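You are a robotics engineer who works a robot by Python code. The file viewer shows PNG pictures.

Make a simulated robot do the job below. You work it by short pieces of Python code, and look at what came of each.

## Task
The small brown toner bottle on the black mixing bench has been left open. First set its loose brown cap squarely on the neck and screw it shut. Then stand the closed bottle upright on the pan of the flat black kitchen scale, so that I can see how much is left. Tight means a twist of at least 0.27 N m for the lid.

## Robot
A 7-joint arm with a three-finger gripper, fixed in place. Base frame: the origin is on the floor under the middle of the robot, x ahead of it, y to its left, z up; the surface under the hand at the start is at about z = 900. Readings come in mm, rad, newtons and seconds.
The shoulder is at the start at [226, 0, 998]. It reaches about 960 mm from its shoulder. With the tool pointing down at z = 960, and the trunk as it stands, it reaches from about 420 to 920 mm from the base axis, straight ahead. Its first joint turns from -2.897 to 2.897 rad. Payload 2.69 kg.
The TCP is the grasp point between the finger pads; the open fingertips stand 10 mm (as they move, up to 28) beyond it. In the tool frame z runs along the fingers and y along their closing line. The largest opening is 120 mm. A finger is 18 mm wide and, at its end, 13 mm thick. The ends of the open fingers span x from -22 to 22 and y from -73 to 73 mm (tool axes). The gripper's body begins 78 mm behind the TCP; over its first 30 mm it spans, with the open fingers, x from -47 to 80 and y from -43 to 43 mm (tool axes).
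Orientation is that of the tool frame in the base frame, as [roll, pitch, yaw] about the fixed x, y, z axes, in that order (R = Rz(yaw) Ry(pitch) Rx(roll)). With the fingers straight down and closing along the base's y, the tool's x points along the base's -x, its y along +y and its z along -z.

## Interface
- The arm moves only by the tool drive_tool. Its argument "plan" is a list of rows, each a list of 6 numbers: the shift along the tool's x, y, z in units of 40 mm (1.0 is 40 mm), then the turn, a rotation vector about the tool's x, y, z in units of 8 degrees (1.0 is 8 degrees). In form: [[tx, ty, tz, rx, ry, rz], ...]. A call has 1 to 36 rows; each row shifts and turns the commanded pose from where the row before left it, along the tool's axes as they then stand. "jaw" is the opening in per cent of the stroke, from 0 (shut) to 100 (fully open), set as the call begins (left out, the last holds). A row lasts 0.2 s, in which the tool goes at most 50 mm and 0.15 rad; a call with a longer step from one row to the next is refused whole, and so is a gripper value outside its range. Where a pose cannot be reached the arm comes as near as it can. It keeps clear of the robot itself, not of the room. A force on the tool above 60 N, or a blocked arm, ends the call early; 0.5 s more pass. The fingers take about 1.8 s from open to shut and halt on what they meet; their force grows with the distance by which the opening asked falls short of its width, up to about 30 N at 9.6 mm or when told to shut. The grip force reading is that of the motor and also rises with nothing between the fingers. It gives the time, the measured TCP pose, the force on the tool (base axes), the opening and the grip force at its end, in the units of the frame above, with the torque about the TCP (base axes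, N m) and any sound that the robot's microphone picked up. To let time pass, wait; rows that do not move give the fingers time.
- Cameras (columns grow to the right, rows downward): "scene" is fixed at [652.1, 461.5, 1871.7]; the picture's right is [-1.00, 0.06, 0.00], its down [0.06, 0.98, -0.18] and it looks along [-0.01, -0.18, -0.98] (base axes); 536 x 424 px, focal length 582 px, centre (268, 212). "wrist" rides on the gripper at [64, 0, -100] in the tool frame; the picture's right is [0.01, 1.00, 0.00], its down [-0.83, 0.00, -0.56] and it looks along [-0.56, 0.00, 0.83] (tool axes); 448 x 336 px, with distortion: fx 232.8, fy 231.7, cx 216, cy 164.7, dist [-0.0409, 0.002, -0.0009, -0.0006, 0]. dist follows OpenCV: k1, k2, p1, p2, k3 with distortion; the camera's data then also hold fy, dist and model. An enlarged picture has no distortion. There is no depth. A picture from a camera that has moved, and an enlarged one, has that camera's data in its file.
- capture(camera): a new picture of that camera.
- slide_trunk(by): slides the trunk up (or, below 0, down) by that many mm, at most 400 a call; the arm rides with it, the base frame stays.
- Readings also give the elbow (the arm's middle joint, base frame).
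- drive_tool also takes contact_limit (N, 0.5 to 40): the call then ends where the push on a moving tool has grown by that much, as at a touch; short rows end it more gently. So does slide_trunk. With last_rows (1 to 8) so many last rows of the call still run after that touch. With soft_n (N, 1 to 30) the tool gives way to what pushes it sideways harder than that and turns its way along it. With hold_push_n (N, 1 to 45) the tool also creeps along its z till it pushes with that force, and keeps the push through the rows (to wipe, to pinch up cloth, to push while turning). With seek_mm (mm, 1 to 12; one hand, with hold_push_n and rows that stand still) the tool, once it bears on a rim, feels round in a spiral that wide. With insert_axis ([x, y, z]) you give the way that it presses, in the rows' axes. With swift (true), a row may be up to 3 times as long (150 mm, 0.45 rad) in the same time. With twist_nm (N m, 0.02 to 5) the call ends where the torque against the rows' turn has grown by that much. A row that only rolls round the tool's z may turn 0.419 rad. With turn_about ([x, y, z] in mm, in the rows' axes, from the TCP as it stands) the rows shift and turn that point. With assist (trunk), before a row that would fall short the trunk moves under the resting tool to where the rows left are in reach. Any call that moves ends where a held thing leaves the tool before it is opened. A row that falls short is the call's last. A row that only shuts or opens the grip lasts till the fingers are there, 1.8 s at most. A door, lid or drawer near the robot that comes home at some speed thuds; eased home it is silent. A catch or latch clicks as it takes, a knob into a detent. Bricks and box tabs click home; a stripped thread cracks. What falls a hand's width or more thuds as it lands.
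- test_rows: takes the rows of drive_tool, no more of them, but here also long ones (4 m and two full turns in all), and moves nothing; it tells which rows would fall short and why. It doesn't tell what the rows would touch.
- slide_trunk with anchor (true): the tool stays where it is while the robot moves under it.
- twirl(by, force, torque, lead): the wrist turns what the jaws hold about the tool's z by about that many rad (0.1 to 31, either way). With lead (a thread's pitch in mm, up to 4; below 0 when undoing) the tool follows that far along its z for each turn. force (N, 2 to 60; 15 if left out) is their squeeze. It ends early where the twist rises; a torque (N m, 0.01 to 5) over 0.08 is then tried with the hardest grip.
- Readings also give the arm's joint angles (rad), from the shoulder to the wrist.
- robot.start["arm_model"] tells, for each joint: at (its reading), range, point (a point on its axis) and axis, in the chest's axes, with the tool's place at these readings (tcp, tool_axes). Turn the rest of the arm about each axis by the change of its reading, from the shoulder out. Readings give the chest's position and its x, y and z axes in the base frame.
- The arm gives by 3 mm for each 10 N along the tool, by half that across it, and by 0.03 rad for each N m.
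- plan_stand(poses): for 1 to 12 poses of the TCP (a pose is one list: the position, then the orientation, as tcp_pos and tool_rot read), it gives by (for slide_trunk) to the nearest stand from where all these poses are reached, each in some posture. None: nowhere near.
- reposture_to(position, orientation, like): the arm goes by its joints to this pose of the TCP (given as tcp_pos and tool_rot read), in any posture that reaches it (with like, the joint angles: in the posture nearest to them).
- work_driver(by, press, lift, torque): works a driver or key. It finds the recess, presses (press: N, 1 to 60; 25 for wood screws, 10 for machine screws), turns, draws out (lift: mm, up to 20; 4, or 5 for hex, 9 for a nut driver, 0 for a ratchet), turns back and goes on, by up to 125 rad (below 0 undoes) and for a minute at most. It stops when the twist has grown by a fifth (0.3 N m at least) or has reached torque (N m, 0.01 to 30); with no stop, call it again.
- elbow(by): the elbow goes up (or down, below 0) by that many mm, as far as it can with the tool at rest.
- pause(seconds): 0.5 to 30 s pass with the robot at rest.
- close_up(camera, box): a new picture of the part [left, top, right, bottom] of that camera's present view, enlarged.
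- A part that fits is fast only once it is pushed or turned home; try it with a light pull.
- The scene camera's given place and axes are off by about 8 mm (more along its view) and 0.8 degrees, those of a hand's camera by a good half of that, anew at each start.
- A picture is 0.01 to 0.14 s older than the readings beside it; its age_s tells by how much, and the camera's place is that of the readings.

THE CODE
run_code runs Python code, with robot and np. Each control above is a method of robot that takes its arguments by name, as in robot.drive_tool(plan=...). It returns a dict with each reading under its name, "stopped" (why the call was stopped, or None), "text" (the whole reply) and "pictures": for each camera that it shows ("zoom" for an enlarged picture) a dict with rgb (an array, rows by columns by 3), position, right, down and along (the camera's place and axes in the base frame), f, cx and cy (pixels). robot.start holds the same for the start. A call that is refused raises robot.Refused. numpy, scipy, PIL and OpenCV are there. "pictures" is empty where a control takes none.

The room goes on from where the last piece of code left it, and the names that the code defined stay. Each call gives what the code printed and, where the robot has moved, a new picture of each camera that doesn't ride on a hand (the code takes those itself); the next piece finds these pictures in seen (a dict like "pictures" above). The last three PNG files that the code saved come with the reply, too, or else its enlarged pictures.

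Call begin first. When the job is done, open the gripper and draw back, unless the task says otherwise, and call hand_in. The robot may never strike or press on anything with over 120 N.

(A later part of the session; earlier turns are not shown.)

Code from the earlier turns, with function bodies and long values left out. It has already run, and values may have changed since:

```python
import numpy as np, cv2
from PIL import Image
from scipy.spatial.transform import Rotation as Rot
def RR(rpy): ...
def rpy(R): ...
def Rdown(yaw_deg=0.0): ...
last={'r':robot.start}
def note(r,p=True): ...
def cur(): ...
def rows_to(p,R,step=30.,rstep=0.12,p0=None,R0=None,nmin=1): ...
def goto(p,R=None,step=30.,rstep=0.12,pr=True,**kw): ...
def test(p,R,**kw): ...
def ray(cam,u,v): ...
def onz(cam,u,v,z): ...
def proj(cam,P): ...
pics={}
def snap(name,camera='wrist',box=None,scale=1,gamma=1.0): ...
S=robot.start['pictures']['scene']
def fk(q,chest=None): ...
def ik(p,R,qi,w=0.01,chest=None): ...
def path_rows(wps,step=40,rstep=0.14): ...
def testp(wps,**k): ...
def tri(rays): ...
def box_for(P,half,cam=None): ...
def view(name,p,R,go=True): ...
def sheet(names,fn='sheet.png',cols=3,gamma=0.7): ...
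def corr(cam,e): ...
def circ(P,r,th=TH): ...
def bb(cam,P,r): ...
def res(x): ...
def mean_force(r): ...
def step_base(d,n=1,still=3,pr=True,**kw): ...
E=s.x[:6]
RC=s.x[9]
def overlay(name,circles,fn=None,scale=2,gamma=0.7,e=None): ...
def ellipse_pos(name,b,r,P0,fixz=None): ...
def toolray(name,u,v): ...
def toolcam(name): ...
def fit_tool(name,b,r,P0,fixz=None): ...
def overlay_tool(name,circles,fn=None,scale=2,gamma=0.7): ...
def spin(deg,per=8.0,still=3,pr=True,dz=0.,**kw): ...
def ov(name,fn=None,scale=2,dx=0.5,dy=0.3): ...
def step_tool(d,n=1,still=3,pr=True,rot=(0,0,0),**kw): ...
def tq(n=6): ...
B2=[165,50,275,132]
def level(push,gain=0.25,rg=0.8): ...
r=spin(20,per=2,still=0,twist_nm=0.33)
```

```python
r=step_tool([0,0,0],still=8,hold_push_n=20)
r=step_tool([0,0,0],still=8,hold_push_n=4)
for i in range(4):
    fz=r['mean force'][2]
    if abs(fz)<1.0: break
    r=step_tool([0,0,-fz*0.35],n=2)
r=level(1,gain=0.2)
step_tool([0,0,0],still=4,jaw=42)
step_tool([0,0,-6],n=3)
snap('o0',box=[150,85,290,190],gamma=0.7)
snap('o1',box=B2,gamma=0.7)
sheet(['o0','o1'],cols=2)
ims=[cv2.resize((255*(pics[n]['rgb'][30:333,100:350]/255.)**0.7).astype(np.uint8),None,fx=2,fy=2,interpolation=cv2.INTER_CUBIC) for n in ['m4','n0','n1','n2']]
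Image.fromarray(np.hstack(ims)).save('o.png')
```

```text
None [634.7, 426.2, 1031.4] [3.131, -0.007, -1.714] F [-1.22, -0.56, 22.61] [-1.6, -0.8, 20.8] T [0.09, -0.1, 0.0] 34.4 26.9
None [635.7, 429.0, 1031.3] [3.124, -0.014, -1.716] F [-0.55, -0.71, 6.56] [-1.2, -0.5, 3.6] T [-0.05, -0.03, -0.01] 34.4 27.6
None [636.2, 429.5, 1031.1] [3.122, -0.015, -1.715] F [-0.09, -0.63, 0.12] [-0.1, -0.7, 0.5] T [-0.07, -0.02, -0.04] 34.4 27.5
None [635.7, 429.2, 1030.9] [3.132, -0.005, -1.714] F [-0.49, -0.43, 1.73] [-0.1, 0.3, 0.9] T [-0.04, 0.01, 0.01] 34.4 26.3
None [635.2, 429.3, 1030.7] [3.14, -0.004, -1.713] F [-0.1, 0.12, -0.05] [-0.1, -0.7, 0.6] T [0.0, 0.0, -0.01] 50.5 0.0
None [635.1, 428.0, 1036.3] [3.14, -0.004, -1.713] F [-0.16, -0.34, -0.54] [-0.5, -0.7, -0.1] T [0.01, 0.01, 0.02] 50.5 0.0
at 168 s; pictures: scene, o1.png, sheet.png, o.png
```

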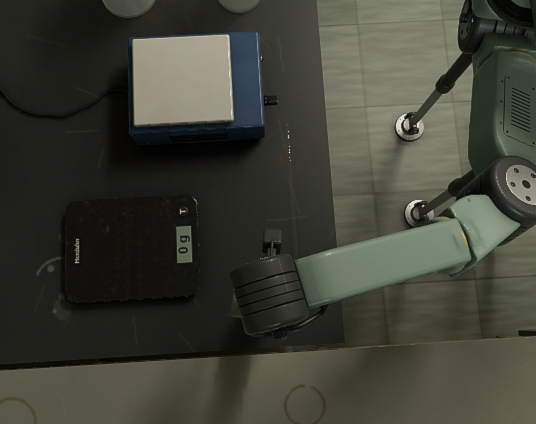

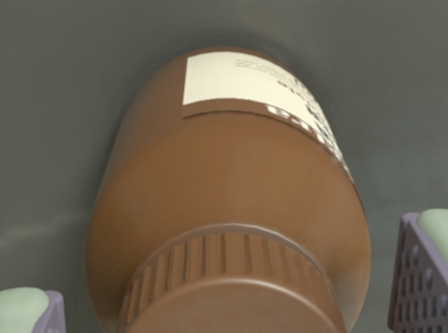

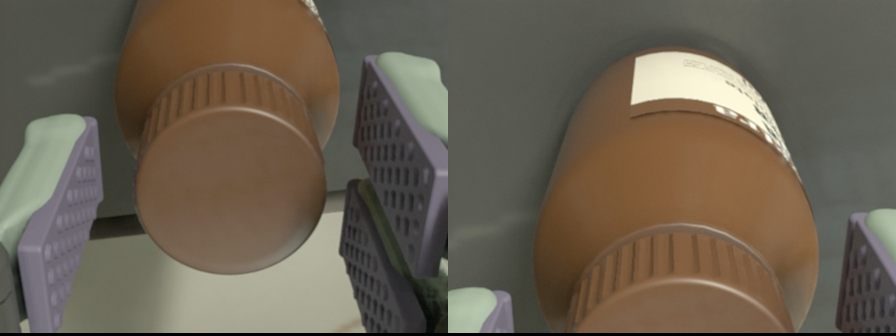

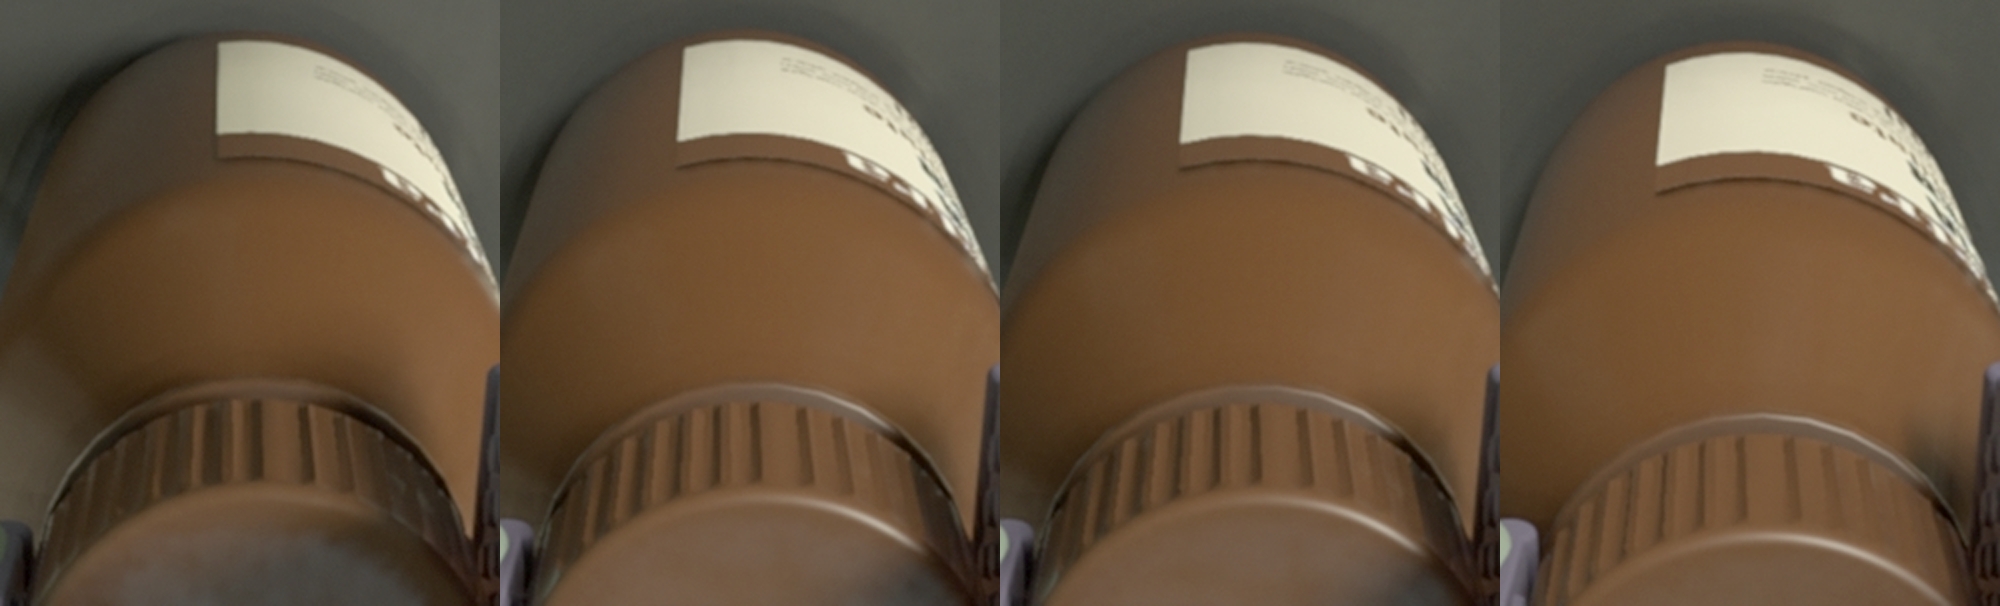

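```python
P,e=fit_tool('o0',[136,326,104,274],RC,[0,0,16.]);print(P,e)
step_tool([P[0]-0.6,P[1]-0.3,-1.0],n=2)
spin(-25,per=8)
snap('p0',box=[150,85,290,190],gamma=0.7)
overlay_tool('p0',[([0.6,0.3,15.6],RC,(0,255,255)),([0.6,0.3,31.5],RC,(0,0,255))],'o.png',scale=2);
```

```text
[-0.05  1.   15.11] [-0.7  0.7  0.8 -0.9]
None [634.7, 430.2, 1038.2] [3.14, -0.004, -1.713] F [0.01, -0.34, -0.07] [-0.2, -1.3, 0.1] T [0.01, 0.01, 0.02] 50.5 0.1
None [634.4, 429.8, 1038.5] [3.132, -0.001, -1.277] F [0.13, -0.09, 0.5] [-0.6, -0.6, 0.0] T [-0.02, 0.02, 0.02] 50.5 0.0 q7 1.51
at 171 s; pictures: scene, p0.png, o.png
```

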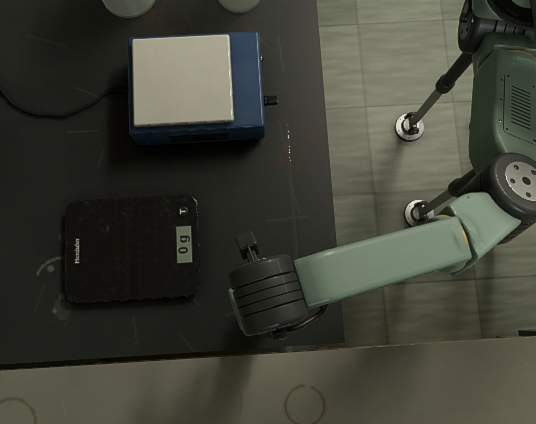

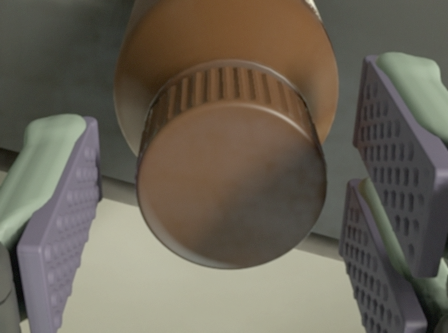

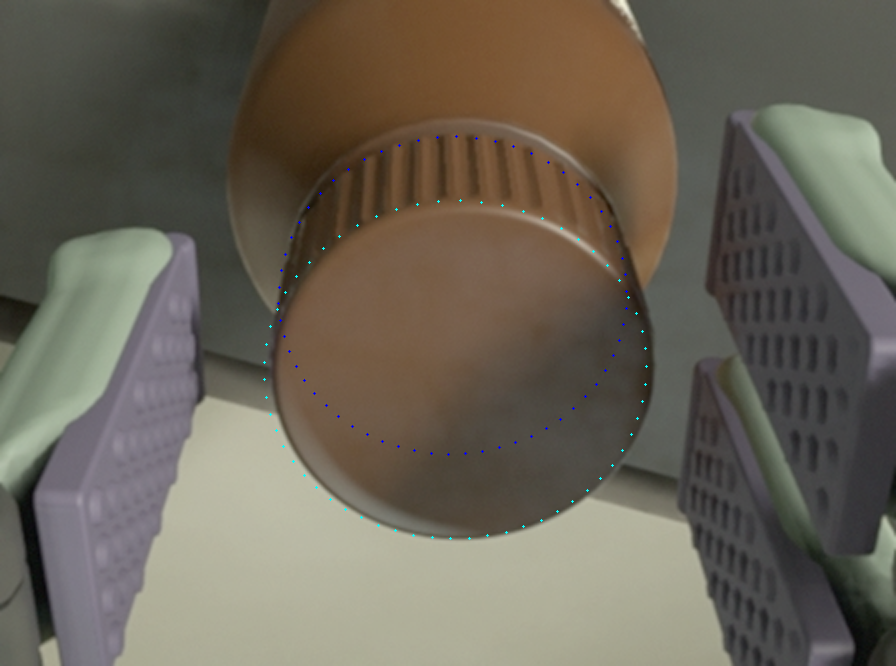

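```python
step_tool([0,0.7,0],n=1,rot=(0.005,0,0))
step_tool([0,0,0],still=2,jaw=31)
step_tool([0,0,0],still=3,jaw=26)
step_tool([0,0,0],still=3,jaw=0)
step_tool([0,0,0],still=6,hold_push_n=25)
level(35);level(45);level(45)
tq(3)
snap('q0',box=B2,gamma=0.7)
names=['q0']
for i in range(4):
    r=spin(9,per=3,still=0,hold_push_n=45,twist_nm=0.45)
    snap('q%d'%(i+1),box=B2,gamma=0.7);names.append('q%d'%(i+1))
    if r['stopped'] or r['tcp_pos'][2]<1033.5: print(r['text']);break
ims=[cv2.resize((255*(pics[n]['rgb'][30:333,130:330]/255.)**0.7).astype(np.uint8),None,fx=2,fy=2,interpolation=cv2.INTER_CUBIC) for n in names]
Image.fromarray(np.hstack(ims)).save('o.png')
```

```text
None [633.1, 430.6, 1037.9] [-3.14, -0.004, -1.28] F [0.53, -0.01, -0.07] [-0.1, -0.6, 0.1] T [0.02, -0.02, 0.02] 50.5 0.1
None [633.2, 430.6, 1037.9] [-3.14, -0.004, -1.28] F [0.17, 0.08, 0.16] [-0.5, -1.0, -0.4] T [0.0, 0.0, 0.01] 37.2 0.1
None [633.2, 430.7, 1037.9] [-3.14, -0.004, -1.28] F [0.13, -0.01, 0.16] [0.0, -0.2, 0.0] T [0.05, 0.0, 0.0] 35.3 9.4
None [633.2, 430.7, 1037.9] [-3.14, -0.004, -1.28] F [0.27, 0.05, 0.0] [0.4, 0.7, 0.3] T [0.04, 0.04, 0.0] 34.5 28.7
None [633.3, 428.1, 1037.5] [-3.136, -0.001, -1.277] F [0.87, 2.2, 19.73] [0.3, 2.6, 24.9] T [-0.02, 0.06, 0.02] 34.5 28.4
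None [633.2, 427.6, 1037.3] [-3.129, 0.004, -1.277] F [1.81, 3.24, 34.52] [1.3, 3.6, 34.8] T [-0.12, -0.04, 0.02] 34.5 28.0
None [633.3, 427.9, 1037.2] [-3.131, 0.002, -1.277] F [1.66, 3.16, 45.04] [2.0, 2.8, 44.4] T [-0.05, -0.15, 0.0] 34.5 28.1
None [633.7, 428.1, 1037.0] [-3.14, 0.0, -1.278] F [1.04, 1.39, 44.45] [1.3, 2.4, 46.2] T [0.03, -0.31, 0.0] 34.5 28.3
Tmean [-0.02  -0.29   0.007] Tz [0.01 0.01 0.  ] F [ 1.3  2.4 46.3] [633.7, 428.1, 1037.0] [-3.14, 0.0, -1.278]
None [634.7, 428.8, 1033.0] [3.131, 0.002, -1.424] F None [-0.1, -0.4, 40.2] T [-0.03, -0.04, 0.27] 34.5 27.6 q7 1.653
time: 185.1
tcp_pos: [634.7, 428.8, 1033.0]
tool_rot: [3.131, 0.002, -1.424]
ft_force: [-0.1, -0.4, 40.2]
ft_torque: [-0.03, -0.04, 0.27]
opening: 34.5
grip_force: 27.6
joint angles: [-1.384, 1.932, 1.344, 1.073, 1.344, 1.946, 1.653]
elbow: [322.8, 324.3, 1133.3]
joints allow a turn about the tool's z of: [1.222, -2.269]
trunk travel left (down, up): [-574.0, 39.0]
chest position: [124.6, -0.8, 997.3]
chest axes: [[1.0, 0.0, 0.0029], [0.0, 1.0, 0.0019], [-0.0029, -0.0019, 1.0]]
at 185 s; pictures: scene, q0.png, q1.png, o.png
```

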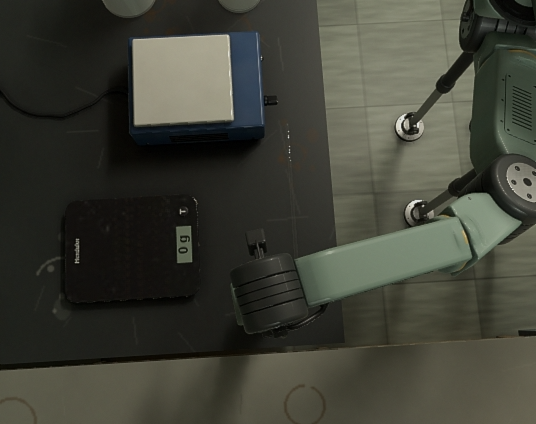

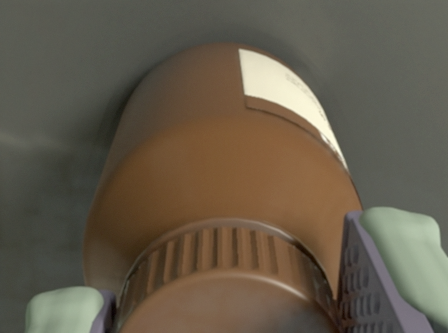

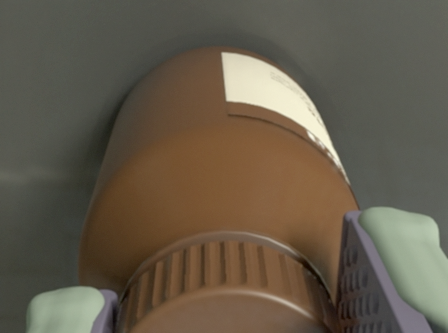

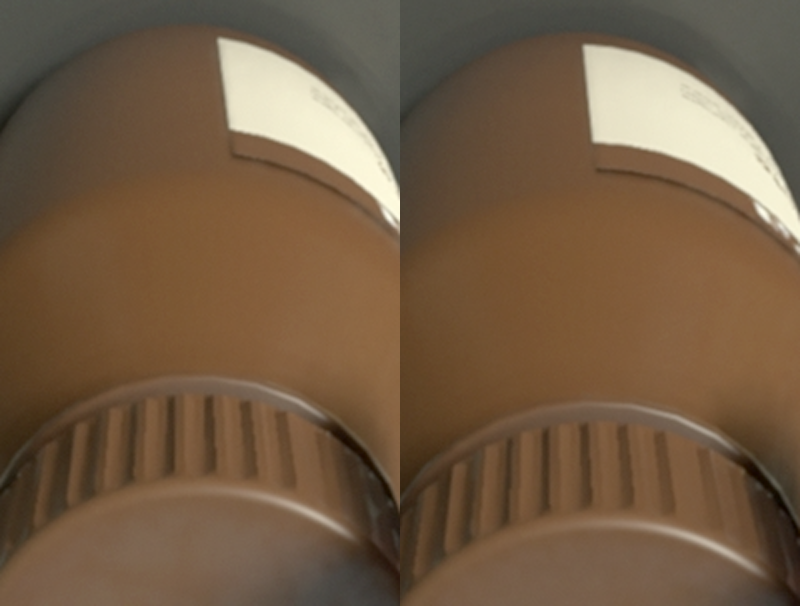

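```python
tq(3)
snap('q2',box=B2,gamma=0.7)
def release():
    r=step_tool([0,0,0],still=8,hold_push_n=20);r=level(20)
    r=step_tool([0,0,0],still=6,hold_push_n=4);r=level(3)
    for i in range(4):
        fz=r['mean force'][2]
        if abs(fz)<1.0: break
        r=step_tool([0,0,-fz*0.35],n=2)
    step_tool([0,0,0],still=4,jaw=42)
release()
step_tool([0,0,-4],n=2)
snap('r0',box=[150,85,290,190],gamma=0.7)
snap('r1',box=B2,gamma=0.7)
ims=[cv2.resize((255*(pics[n]['rgb'][30:333,70:390]/255.)**0.7).astype(np.uint8),None,fx=2,fy=2,interpolation=cv2.INTER_CUBIC) for n in ['n2','o1','q0','q1','q2','r1']]
Image.fromarray(np.vstack([np.hstack(ims[:3]),np.hstack(ims[3:])])).save('o.png')
```

```text
Tmean [ 0.02  -0.043  0.1  ] Tz [0.16 0.09 0.05] F [ 0.1 -0.8 40.1] [634.6, 428.9, 1032.8] [3.136, 0.0, -1.434]
None [633.8, 428.0, 1034.0] [3.133, -0.002, -1.435] F [-0.5, -2.4, 22.83] [0.0, -2.4, 20.9] T [0.03, -0.15, 0.0] 34.5 27.3
None [634.2, 428.1, 1034.0] [3.129, -0.004, -1.433] F [-0.34, -1.67, 20.11] [-1.5, -1.6, 19.5] T [0.07, -0.08, 0.0] 34.5 27.4
None [635.3, 430.3, 1033.4] [3.127, -0.007, -1.439] F [-0.63, -1.26, 6.83] [-0.6, -1.3, 4.5] T [-0.07, 0.02, 0.01] 34.5 27.2
None [634.8, 430.5, 1033.2] [3.139, -0.002, -1.438] F [-0.1, -0.93, 3.17] [0.4, -0.5, 3.7] T [-0.08, -0.02, -0.01] 34.5 26.8
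None [634.8, 430.2, 1033.2] [3.138, 0.0, -1.437] F [0.64, -0.72, 2.25] [1.2, -1.4, 2.3] T [0.01, -0.01, -0.01] 34.5 26.9
None [634.8, 430.2, 1033.2] [3.138, 0.0, -1.437] F [0.52, -0.08, 0.32] [0.2, -0.7, 0.1] T [0.02, -0.03, -0.01] 34.5 26.8
None [633.6, 430.3, 1034.3] [3.138, 0.0, -1.437] F [0.08, -0.06, -0.02] [0.0, 0.1, -0.5] T [-0.03, 0.03, 0.0] 50.7 0.0
None [635.5, 431.0, 1039.2] [3.138, 0.0, -1.437] F [-0.03, 0.2, 0.15] [0.4, -0.5, -0.3] T [-0.03, 0.0, 0.0] 50.7 0.1
at 199 s; pictures: scene, r0.png, r1.png, o.png
```

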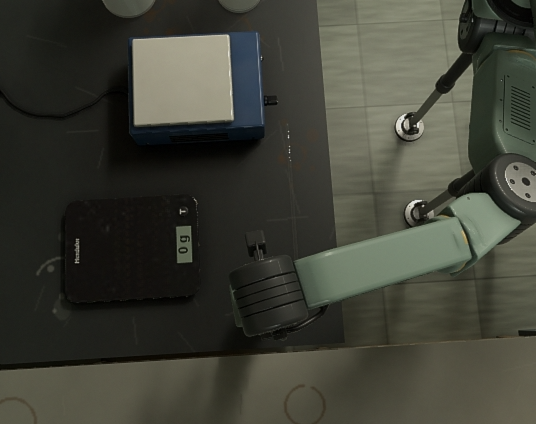

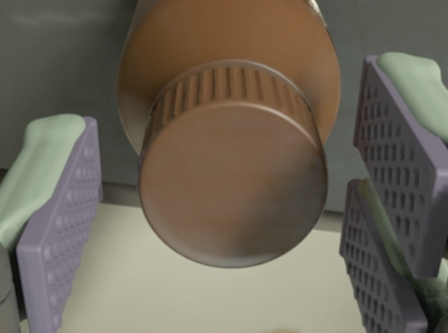

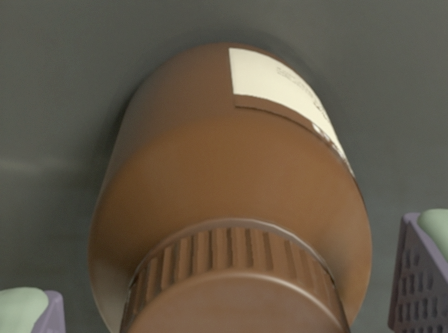

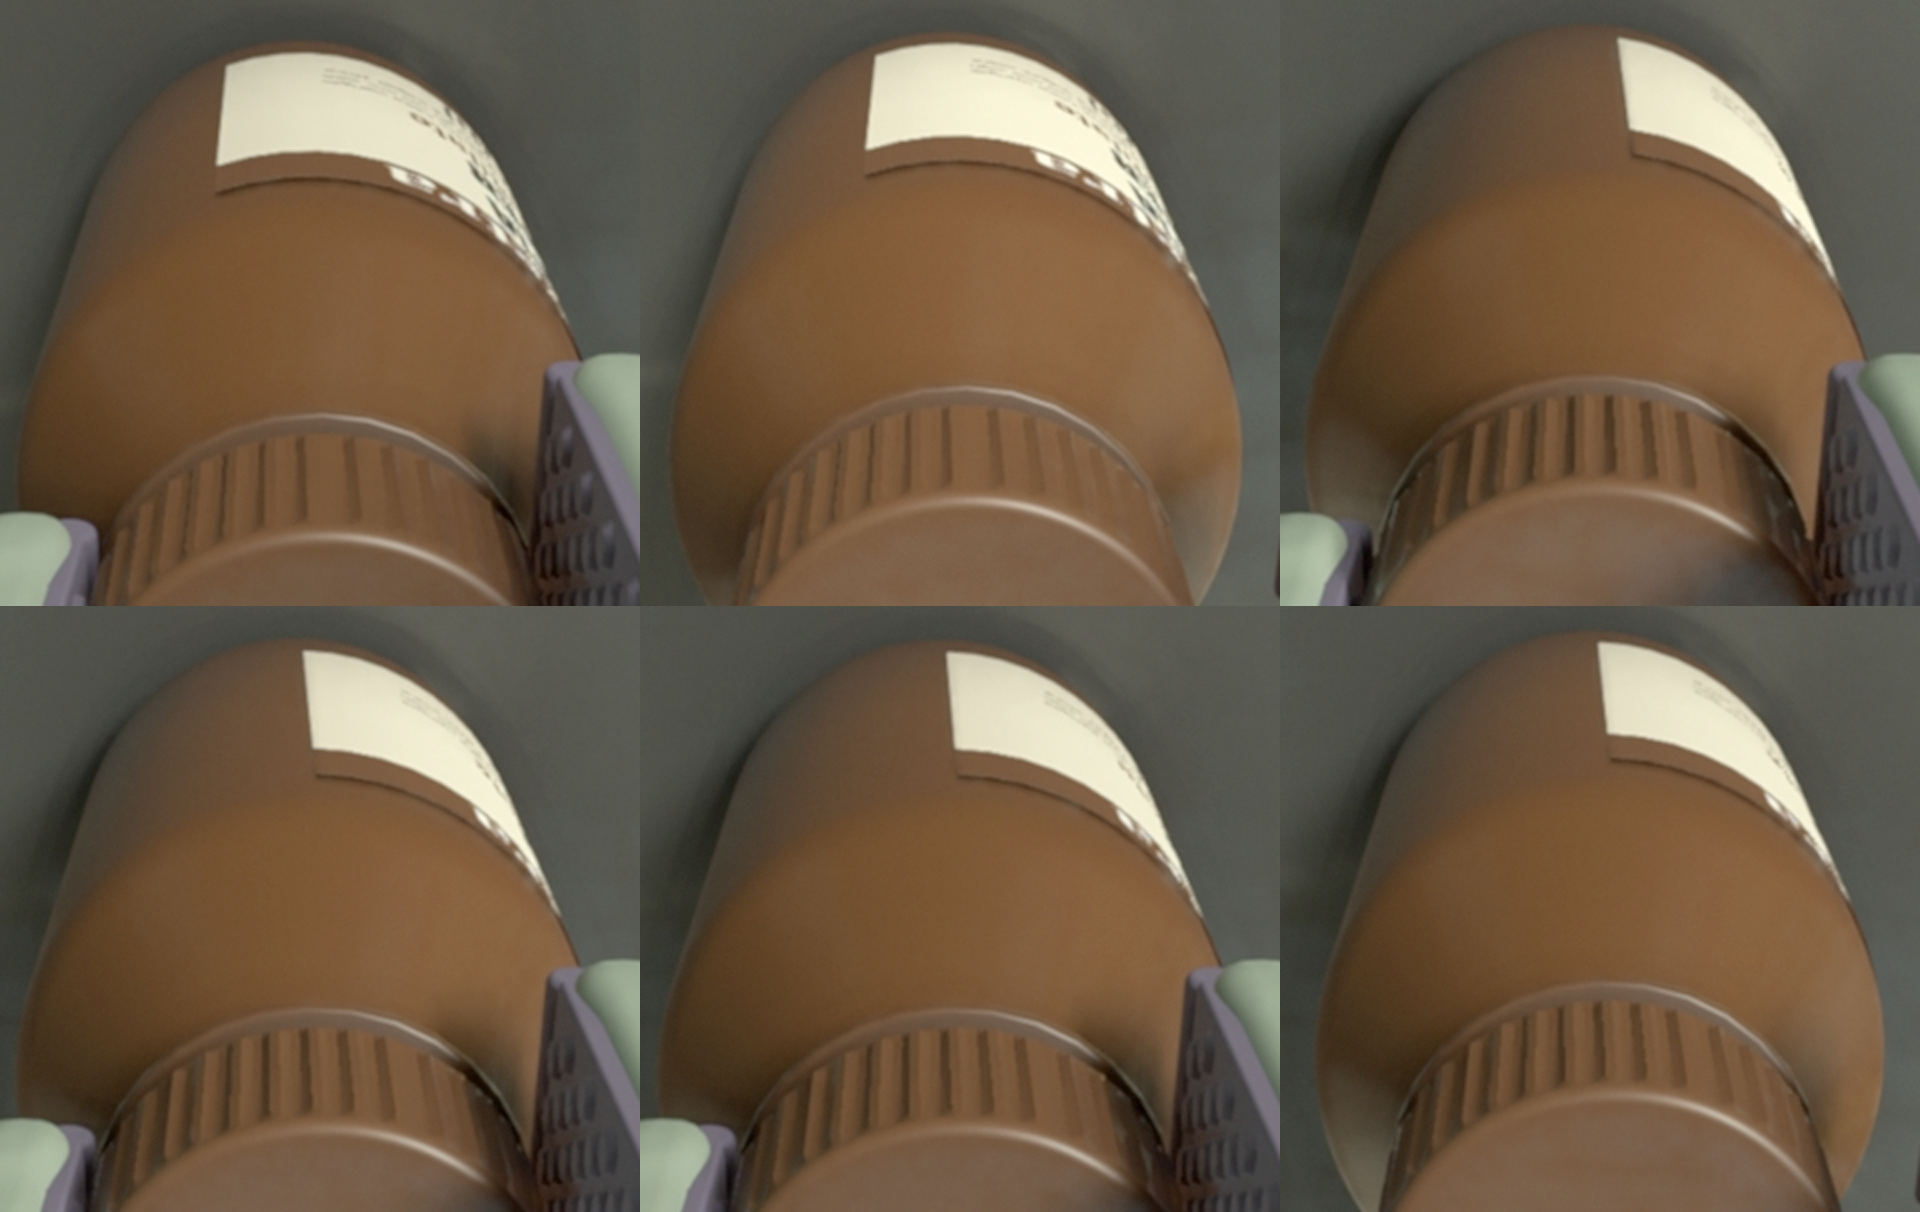

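```python
from scipy.ndimage import map_coordinates,gaussian_filter,gaussian_filter1d
from scipy.optimize import minimize
def samp(img,uv): return map_coordinates(img,[uv[:,1],uv[:,0]],order=1,mode='nearest')
def analyse(n,zcol,show=False):
    c=toolcam(n);rgb=c['rgb'].astype(float);g=gaussian_filter(rgb.mean(2),0.8)
    br=gaussian_filter((rgb[...,0]-rgb[...,2])/(rgb.sum(2)+20),1.0)
    th=np.radians(np.linspace(-50,50,80))
    def sc(p): 
        a=samp(g,proj(c,circ([p[0],p[1],zcol],17.3,th)));b=samp(g,proj(c,circ([p[0],p[1],zcol],17.9,th)));d=samp(g,proj(c,circ([p[0],p[1],zcol],16.8,th)))
        return -np.mean(np.clip(2*a-b-d,-10,25))
    best=min(((sc([x,y]),x,y) for x in np.arange(-2,3,.15) for y in np.arange(-2,3,.15)))
    pc=minimize(sc,best[1:],method='Nelder-Mead').x
    zb=zcol+103;th2=np.radians(np.linspace(-65,65,100))
    def sb(p): return -np.mean(np.clip(samp(br,proj(c,circ([p[0],p[1],zb],26.4,th2)))-samp(br,proj(c,circ([p[0],p[1],zb],27.6,th2))),-.1,.1))
    best=min(((sb([x,y]),x,y) for x in np.arange(-4,4,.25) for y in np.arange(-4,4,.25)))
    pb=minimize(sb,best[1:],method='Nelder-Mead').x
    ax=lambda z:np.r_[pc+(pb-pc)*(z-zcol)/103,z]
    A=np.arange(-40,40,0.1);t=np.radians(A)
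    rib=np.mean([samp(g,proj(c,circ(ax(z),17.4,t))) for z in np.arange(zcol-14,zcol-6,1.)],0)
    lab=np.mean([samp(g,proj(c,circ(ax(z),27.2,t))) for z in np.arange(zcol+55,zcol+75,2.)],0)
    la=A[np.argmax(gaussian_filter1d(lab,3,order=1))]
    return dict(A=A,rib=rib,la=la,pc=pc,pb=pb)
zc={'m0':34.2,'m4':33.8,'n0':33.3,'n1':33,'n2':28.6,'o1':34,'q0':34.3,'q1':30.3,'q2':30.2,'r1':35}
out={n:analyse(n,z) for n,z in zc.items()}
img=np.zeros((len(zc)*70,1600,3),np.uint8)
for i,(n,o) in enumerate(out.items()):
    print(n,np.round(o['pc'],2),np.round(o['pb'],2),round(o['la'],1))
    x=np.arange(-40,40,0.05)+0
    v=np.interp(x+o['la'],o['A'],o['rib']-gaussian_filter1d(o['rib'],50),left=0,right=0)
    img[i*70:i*70+66]=np.clip(128+v/np.std(v)*45,0,255)[None,:,None]
    cv2.putText(img,n,(5,i*70+30),0,1,(255,0,0),2)
for k in range(0,1600,100): img[:,k]=(0,255,0)
Image.fromarray(img).save('o.png')
```

```text
m0 [1.66 0.29] [ 0.1  -0.04] -8.0
m4 [1.47 0.37] [-0.69  0.94] -7.9
n0 [1.19 0.61] [-0.38  0.49] -15.4
n1 [1.14 0.67] [-0.69  0.92] -15.4
n2 [0.56 0.66] [-0.93  0.28] -19.3
o1 [0.68 0.9 ] [-0.94  1.2 ] -19.0
q0 [1.38 0.7 ] [-0.04  1.  ] 5.9
q1 [0.82 0.53] [-0.36 -0.11] -0.3
q2 [0.81 0.55] [-0.5   0.32] -0.2
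r1 [1.07 1.27] [-0.26  1.55] 0.3
at 199 s; pictures: o.png
```

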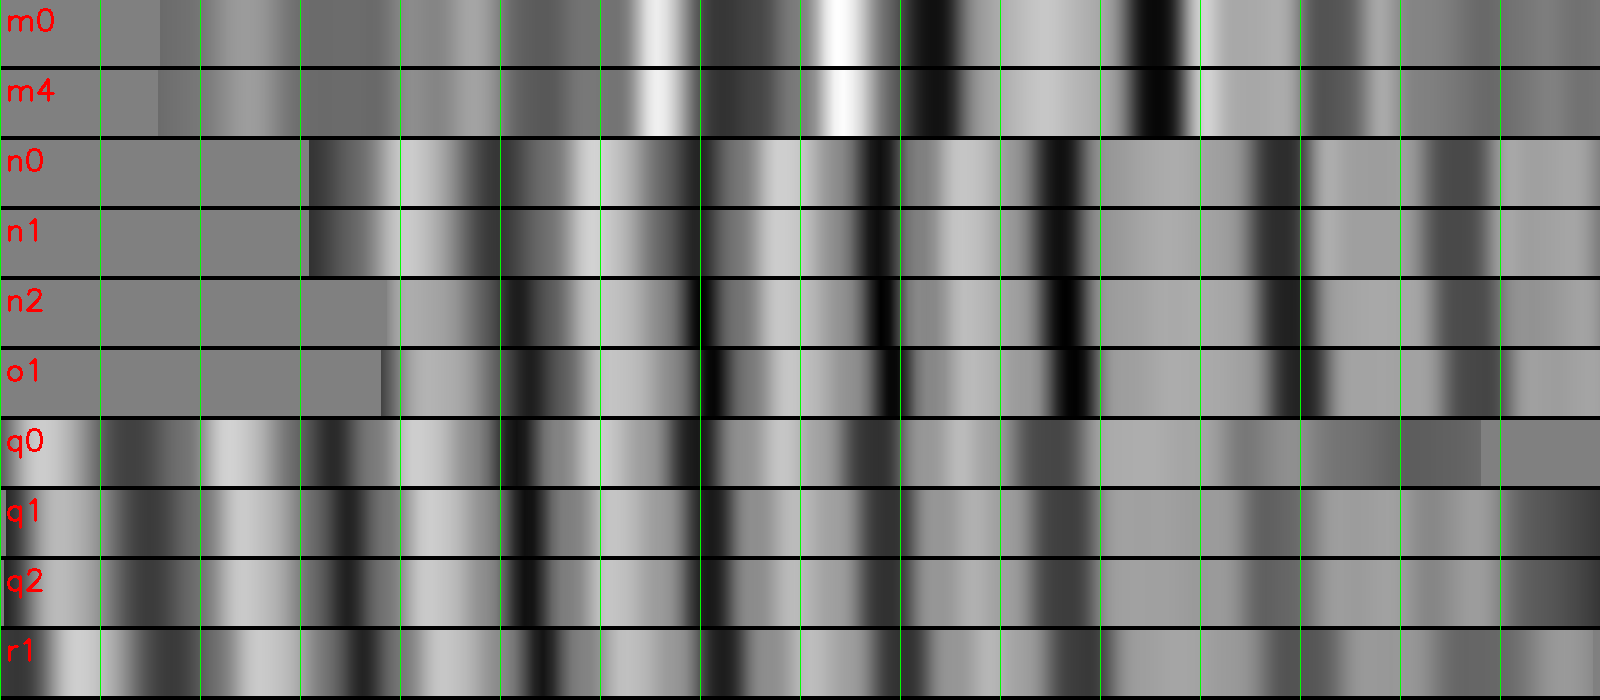

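```python
P,e=fit_tool('r0',[139,327,100,268],RC,[0,0,16.]);print(P,e)
step_tool([P[0]-0.6,P[1]-0.3,0.3],n=2)
spin(-22,per=8)
snap('s0',box=[150,85,290,190],gamma=0.7)
step_tool([0,0,0],still=2,jaw=31)
step_tool([0,0,0],still=3,jaw=26)
step_tool([0,0,0],still=3,jaw=0)
step_tool([0,0,0],still=6,hold_push_n=25)
level(34);level(42);level(42);level(42)
tq(4)
snap('t0',box=B2,gamma=0.7)
z0=last['r']['tcp_pos'][2]
log=[]
for i in range(8):
    r=spin(4,per=2,still=0,hold_push_n=42.5,twist_nm=0.45)
    log.append((r['ft_force'][2],r['ft_torque'][2]))
    if r['stopped'] or r['tcp_pos'][2]<z0-2.2: print('ended',r['stopped']);break
print(np.mean(log,0),len(log))
snap('t1',box=B2,gamma=0.7)
sheet(['s0','t0','t1'])
```

```text
[-0.11  1.42 17.16] [-0.5  0.5  0.5 -0.6]
None [634.2, 430.1, 1037.3] [3.138, 0.0, -1.437] F [-0.16, -0.1, 0.09] [0.2, 0.1, 0.3] T [-0.02, -0.01, -0.01] 50.7 0.1
None [634.1, 430.4, 1037.4] [3.139, 0.001, -1.049] F [0.15, 0.27, 0.08] [-0.1, 0.4, -0.5] T [0.02, 0.03, -0.03] 50.7 0.1 q7 1.286
None [634.1, 430.4, 1037.4] [3.139, 0.001, -1.049] F [0.08, 0.1, 0.11] [0.0, -0.2, -0.6] T [0.03, 0.0, 0.0] 37.4 0.2
None [634.2, 430.4, 1037.4] [3.139, 0.001, -1.049] F [-0.07, -0.04, 0.25] [0.3, 0.8, 1.4] T [-0.01, 0.0, 0.0] 35.2 9.0
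None [634.1, 430.4, 1037.4] [3.139, 0.001, -1.049] F [0.47, 0.17, 0.35] [0.2, -0.3, 0.3] T [-0.02, -0.01, 0.0] 35.2 28.8
None [633.2, 430.8, 1038.0] [-3.137, 0.001, -1.05] F [1.31, 1.97, 19.64] [2.2, 2.5, 24.3] T [0.01, 0.02, 0.0] 35.2 28.0
None [633.4, 430.8, 1037.9] [-3.139, 0.002, -1.05] F [1.54, 2.66, 33.35] [1.3, 4.0, 36.0] T [-0.01, 0.06, -0.01] 35.2 28.6
None [633.4, 430.8, 1037.6] [-3.132, -0.001, -1.051] F [1.33, 3.02, 41.76] [1.7, 3.1, 42.8] T [-0.04, 0.02, -0.01] 35.2 28.9
None [633.7, 431.3, 1037.6] [-3.14, -0.004, -1.051] F [1.02, 0.99, 41.91] [1.4, 0.3, 42.2] T [0.0, -0.11, 0.04] 35.2 28.9
None [633.5, 430.7, 1036.5] [3.14, 0.0, -1.054] F [0.69, 0.26, 41.82] [0.9, 0.5, 42.1] T [-0.01, -0.08, 0.01] 35.2 28.6
Tmean [-0.038 -0.075  0.01 ] Tz [ 0.02  0.03  0.01 -0.02] F [ 0.7  0.3 41.9] [633.5, 430.7, 1036.5] [3.14, 0.0, -1.054]
None [633.6, 430.5, 1036.5] [3.138, -0.001, -1.107] F None [0.8, -0.3, 41.8] T [-0.11, -0.05, 0.31] 35.2 27.9 q7 1.347
None [633.6, 432.4, 1034.6] [3.141, -0.002, -1.181] F None [0.2, 0.4, 39.0] T [-0.16, -0.17, 0.28] 34.8 28.1 q7 1.419
None [633.8, 432.4, 1034.4] [3.139, 0.001, -1.25] F None [0.9, 0.0, 41.9] T [-0.12, -0.04, 0.34] 34.8 28.0 q7 1.487
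None [633.9, 432.3, 1034.1] [3.138, -0.003, -1.319] F None [0.7, -0.7, 42.4] T [-0.13, -0.03, 0.3] 34.8 28.1 q7 1.555
ended None
[41.275   0.3075] 4
at 219 s; pictures: scene, t0.png, t1.png, sheet.png
```

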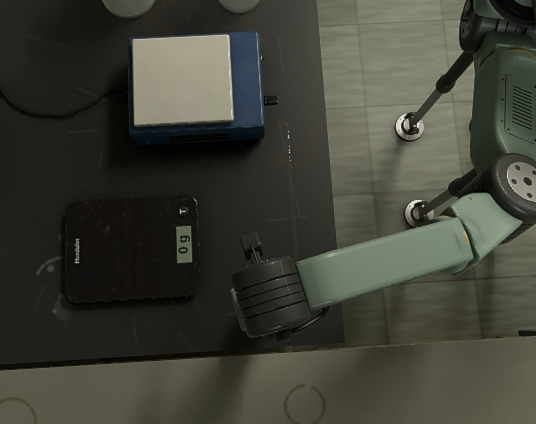

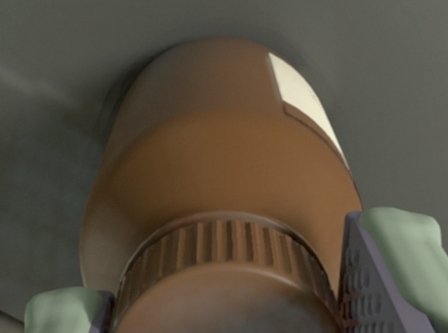

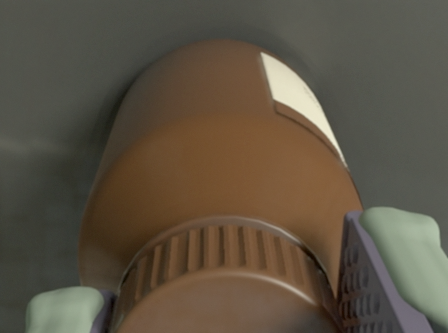

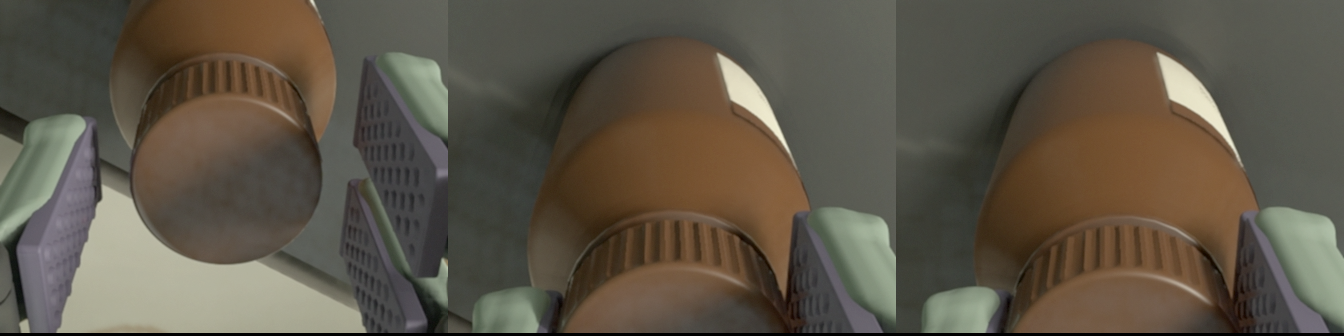

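```python
log2=[]
for i in range(5):
    r=spin(4,per=2,still=0,hold_push_n=44,twist_nm=0.45)
    log2.append((r['ft_force'][2],r['ft_torque'][2]))
    if r['stopped'] or r['tcp_pos'][2]<1032.8: print('ended',r['stopped']);break
print(np.mean(log2,0),len(log2))
snap('t2',box=B2,gamma=0.7)
release()
step_tool([0,0,-4],n=2)
snap('u0',box=[150,85,290,190],gamma=0.7)
snap('u1',box=B2,gamma=0.7)
sheet(['t2','u0','u1'])
```

```text
None [633.9, 430.5, 1033.2] [3.135, 0.002, -1.388] F None [2.6, 0.1, 42.4] T [-0.17, -0.1, 0.26] 34.8 27.4 q7 1.623
None [634.0, 430.5, 1032.7] [3.136, -0.006, -1.459] F None [0.9, -1.1, 44.3] T [-0.16, -0.06, 0.32] 34.8 27.0 q7 1.693
ended None
[43.35  0.29] 2
None [633.7, 431.6, 1033.2] [3.133, -0.008, -1.472] F [-0.21, -2.03, 22.87] [-0.8, -3.2, 20.5] T [-0.18, -0.15, 0.06] 34.8 26.7
None [634.9, 430.5, 1033.7] [3.131, -0.003, -1.474] F [-0.69, -1.85, 19.86] [-1.6, -3.3, 18.9] T [-0.15, -0.07, -0.02] 34.8 26.5
None [635.0, 433.9, 1032.2] [3.131, -0.001, -1.468] F [-0.47, -1.94, 6.82] [-0.2, -1.1, 4.8] T [-0.17, -0.07, 0.03] 34.8 26.8
None [634.7, 433.8, 1032.2] [3.136, 0.004, -1.468] F [-0.62, -0.38, 3.52] [-1.5, -0.7, 2.6] T [-0.16, 0.15, -0.01] 34.8 26.6
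None [635.5, 433.7, 1032.2] [3.134, 0.002, -1.47] F [-0.36, -0.01, 0.28] [-0.4, -0.7, -0.1] T [-0.03, 0.07, 0.01] 34.8 27.3
None [635.5, 433.7, 1032.2] [3.134, 0.002, -1.47] F [-0.18, -0.13, -0.02] [0.7, 0.2, -0.7] T [0.0, 0.03, 0.02] 51.0 0.1
None [633.9, 432.6, 1037.4] [3.134, 0.002, -1.47] F [-0.15, 0.22, -0.02] [-0.1, 0.3, -1.7] T [0.01, 0.0, -0.03] 51.0 0.1
at 233 s; pictures: scene, u0.png, u1.png, sheet.png
```

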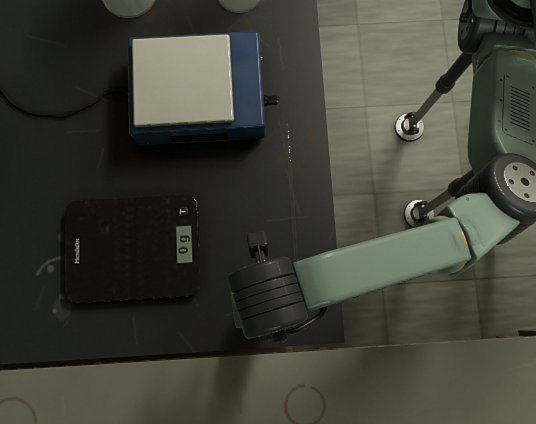

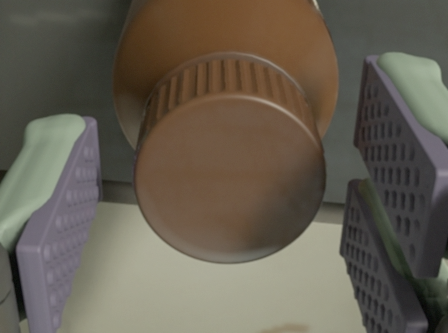

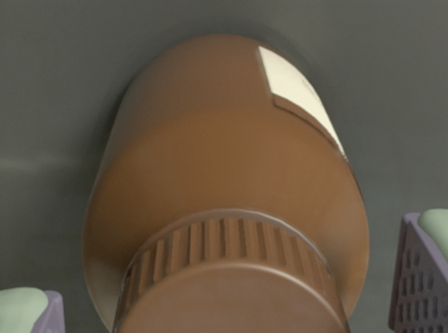

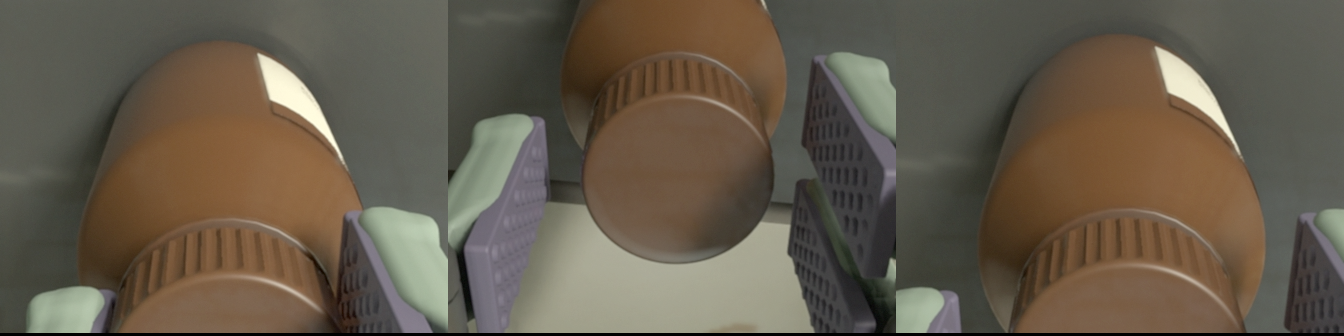

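```python
print(fit_tool('u0',[134,326,93,263],RC,[0,0,16.]), cur()[0])
step_tool([0,0,-45],n=4)
def Rt(phi,th): return Rot.from_euler('z',np.radians(phi)).as_matrix()@Rot.from_euler('y',-np.radians(th)).as_matrix()@np.diag([-1.,1,-1])
print('T button',tri([ray(corr(pics['a1'],E),145.5,86.5),ray(corr(pics['a4'],E),307,839-672),ray(corr(pics['c2'],E),9,102),ray(corr(pics['c3'],E),874-448,117)]))
for th in (20,25,30):
    print(th)
    testp([([634,433,1080],Rt(45,th)),([634,433,1034],Rt(45,th)),([634,433,1090],Rt(45,th)),([855,328,1090],Rt(28,th)),([855,328,1050],Rt(28,th))])
```

```text
(array([ 1.71,  0.79, 15.99]), array([ 0.1, -0.1, -0.1,  0.1])) [ 633.9  432.6 1037.4]
None [636.9, 431.6, 1082.8] [3.134, 0.002, -1.47] F [-0.25, -0.05, -0.41] [0.4, 0.9, -0.3] T [-0.01, 0.0, 0.0] 51.0 0.1
T button (array([761.06625852, 269.05074744, 920.18090013]), [0.87, 3.67, 2.78, 1.55])
20
19 every row is in reach
25
20 every row is in reach
30
20 every row is in reach
at 234 s; pictures: scene
```

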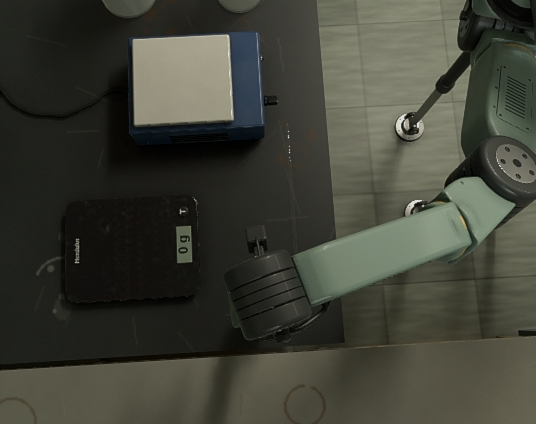

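```python
def go_path(wps,step=25,rstep=0.1,still=3,**kw):
    rows=path_rows(wps,step=step,rstep=rstep)
    t=robot.test_rows(plan=rows)['text']
    if 'every row' not in t: print(len(rows),t);return None
    assert len(rows)+still<=36,len(rows)
    return note(robot.drive_tool(plan=rows+[[0]*6]*still,**kw))
go_path([([650,425,1095],Rt(45,22)),([760,340,1095],Rt(30,22))],jaw=100)
snap('v1',scale=2,gamma=0.6)
go_path([([850,328,1090],Rt(28,22))])
snap('v2',scale=2,gamma=0.6)
snap('s_scale',camera='scene',box=[40,175,230,325],gamma=0.6);
```

```text
{'stopped': None, 'time': 237.9, 'tcp_pos': [759.0, 339.7, 1095.0], 'tool_rot': [3.141, 0.381, -2.618], 'ft_force': [0.1, -0.5, 0.2], 'ft_torque': [-0.02, -0.01, -0.02], 'opening': 120.0, 'grip_force': 0.2, 'joint angles': [-1.246, 1.958, 1.203, 1.229, 1.522, 1.712, 2.566], 'elbow': [362.3, 301.2, 1144.1]}
{'stopped': None, 'time': 239.8, 'tcp_pos': [850.6, 328.2, 1090.1], 'tool_rot': [-3.137, 0.392, -2.654], 'ft_force': [-0.1, 0.8, 0.7], 'ft_torque': [0.01, 0.01, -0.01], 'opening': 120.0, 'grip_force': 0.0, 'joint angles': [-0.925, 1.974, 1.321, 0.806, 1.593, 1.663, 2.737], 'elbow': [449.3, 241.6, 1145.3]}
at 240 s; pictures: scene, v1.png, v2.png, s_scale.png
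```

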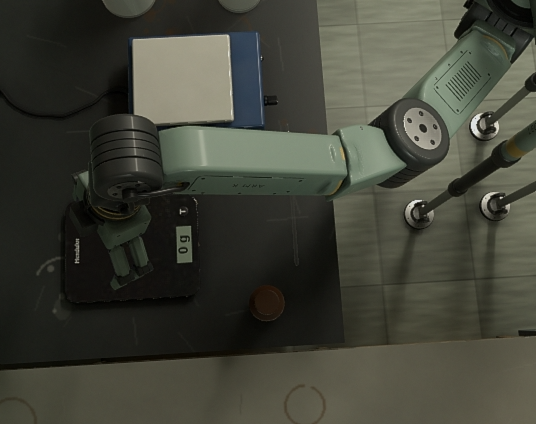

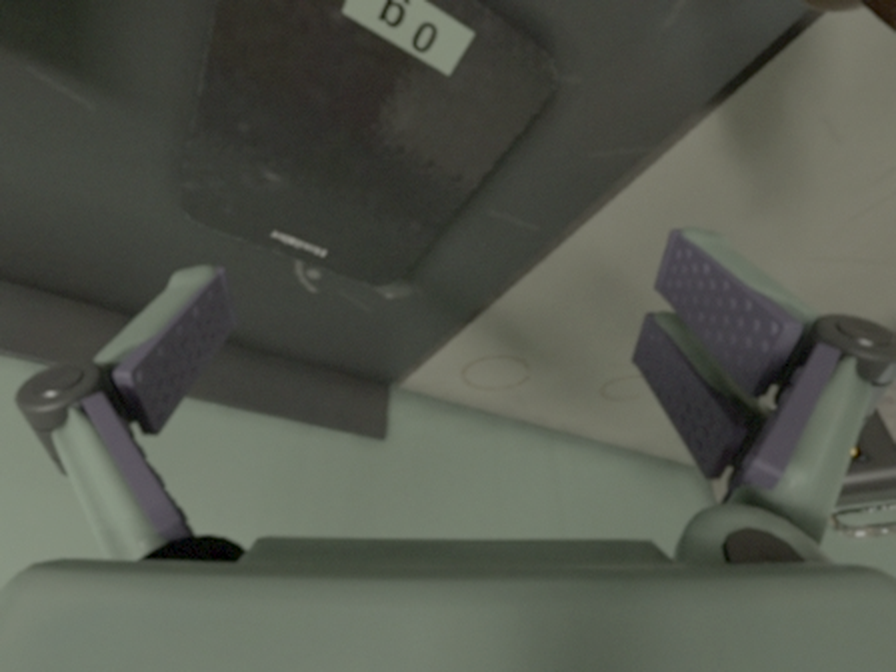

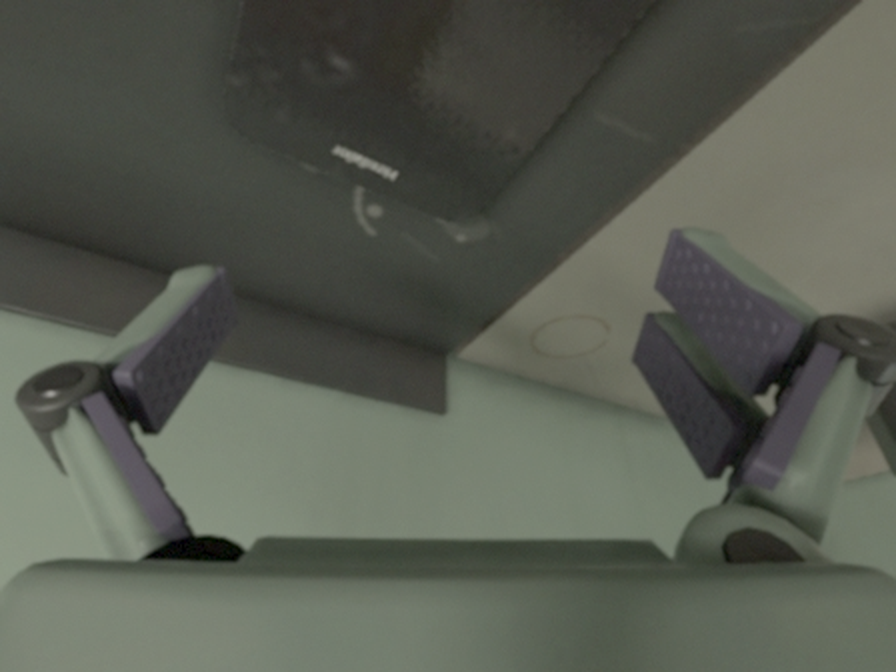

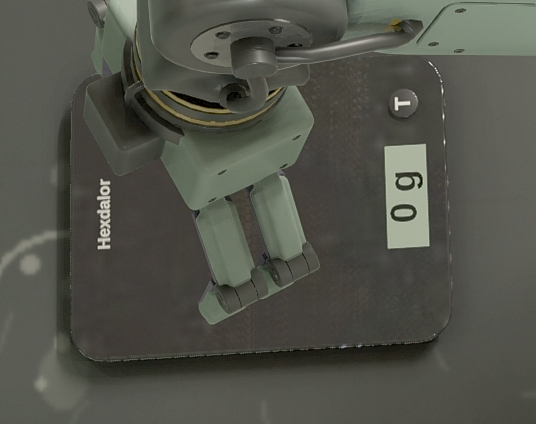

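```python
C=lambda n:corr(pics[n],E)
print('logo',tri([ray(C('v1'),149.5,122),ray(C('v2'),182.5,81.3),ray(C('a1'),23.5,127.5)]))
print('disp corner',tri([ray(C('v1'),224.8,37.5),ray(C('a1'),145.5,148.5)]),tri([ray(C('v1'),237.5,17),ray(C('a1'),164,148.5)]))
for n,uv in [('v1',(280,36)),('v1',(200,143)),('v1',(90,105)),('a1',(163,59)),('a1',(176,180)),('a1',(0,59))]: print(n,np.round(onz(C(n),*uv,918)))
print('scene',[np.round(onz(S,*uv,918)).tolist() for uv in [(183,211),(77.5,250.5),(65,200),(65,303),(200,298),(197,194)]])
P,e=fit_tool('u0',[134,326,93,263],RC,[0,0,16.]);p,R=pics['u0']['tcp'];CT0=p+R@(P-[0.5,0,0]);print('cap top',CT0)
CT0=np.array([635.3,431.8,1021.5])
Rg=Rt(45,22)
# cap mid-height on the tool axis, 20 mm ahead of the TCP
grasp=CT0-[0,0,7.5]-Rg[:,2]*19
print(grasp)
go_path([([760,360,1095],Rt(35,22)),(grasp+[0,0,60],Rg),(grasp+[0,0,28],Rg)],jaw=50)
snap('w0',gamma=0.7)
snap('w0c',box=[140,45,300,165],gamma=0.7)
overlay('w0c',[(CT0,RC,(0,255,0)),([CT0[0],CT0[1],899],27,(0,0,255))],'o.png');
```

```text
logo (array([939.30932629, 326.37025605, 914.74857244]), [0.87, 1.98, 2.83])
disp corner (array([775.8341657 , 355.36600108, 916.27234312]), [0.82, 0.82]) (array([751.12326272, 354.73321766, 917.17071725]), [1.77, 1.77])
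v1 [745. 403. 918.]
v1 [942. 412. 918.]
v1 [947. 245. 918.]
a1 [739. 240. 918.]
a1 [737. 407. 918.]
a1 [924. 240. 918.]
scene [[783.0, 274.0, 918.0], [958.0, 329.0, 918.0], [979.0, 243.0, 918.0], [978.0, 414.0, 918.0], [760.0, 419.0, 918.0], [758.0, 246.0, 918.0]]
cap top [ 633.11178345  431.33624021 1021.414071  ]
[ 630.26714961  426.76714961 1031.61649324]
{'stopped': None, 'time': 242.9, 'tcp_pos': [630.0, 427.5, 1059.0], 'tool_rot': [-3.14, 0.385, -2.355], 'ft_force': [-0.5, 0.0, -0.4], 'ft_torque': [0.02, 0.02, 0.01], 'opening': 60.2, 'grip_force': 0.1, 'joint angles': [-1.621, 1.883, 1.148, 1.511, 1.532, 1.712, 2.409], 'elbow': [241.5, 340.0, 1116.9]}
at 243 s; pictures: scene, w0.png, w0c.png, o.png
```

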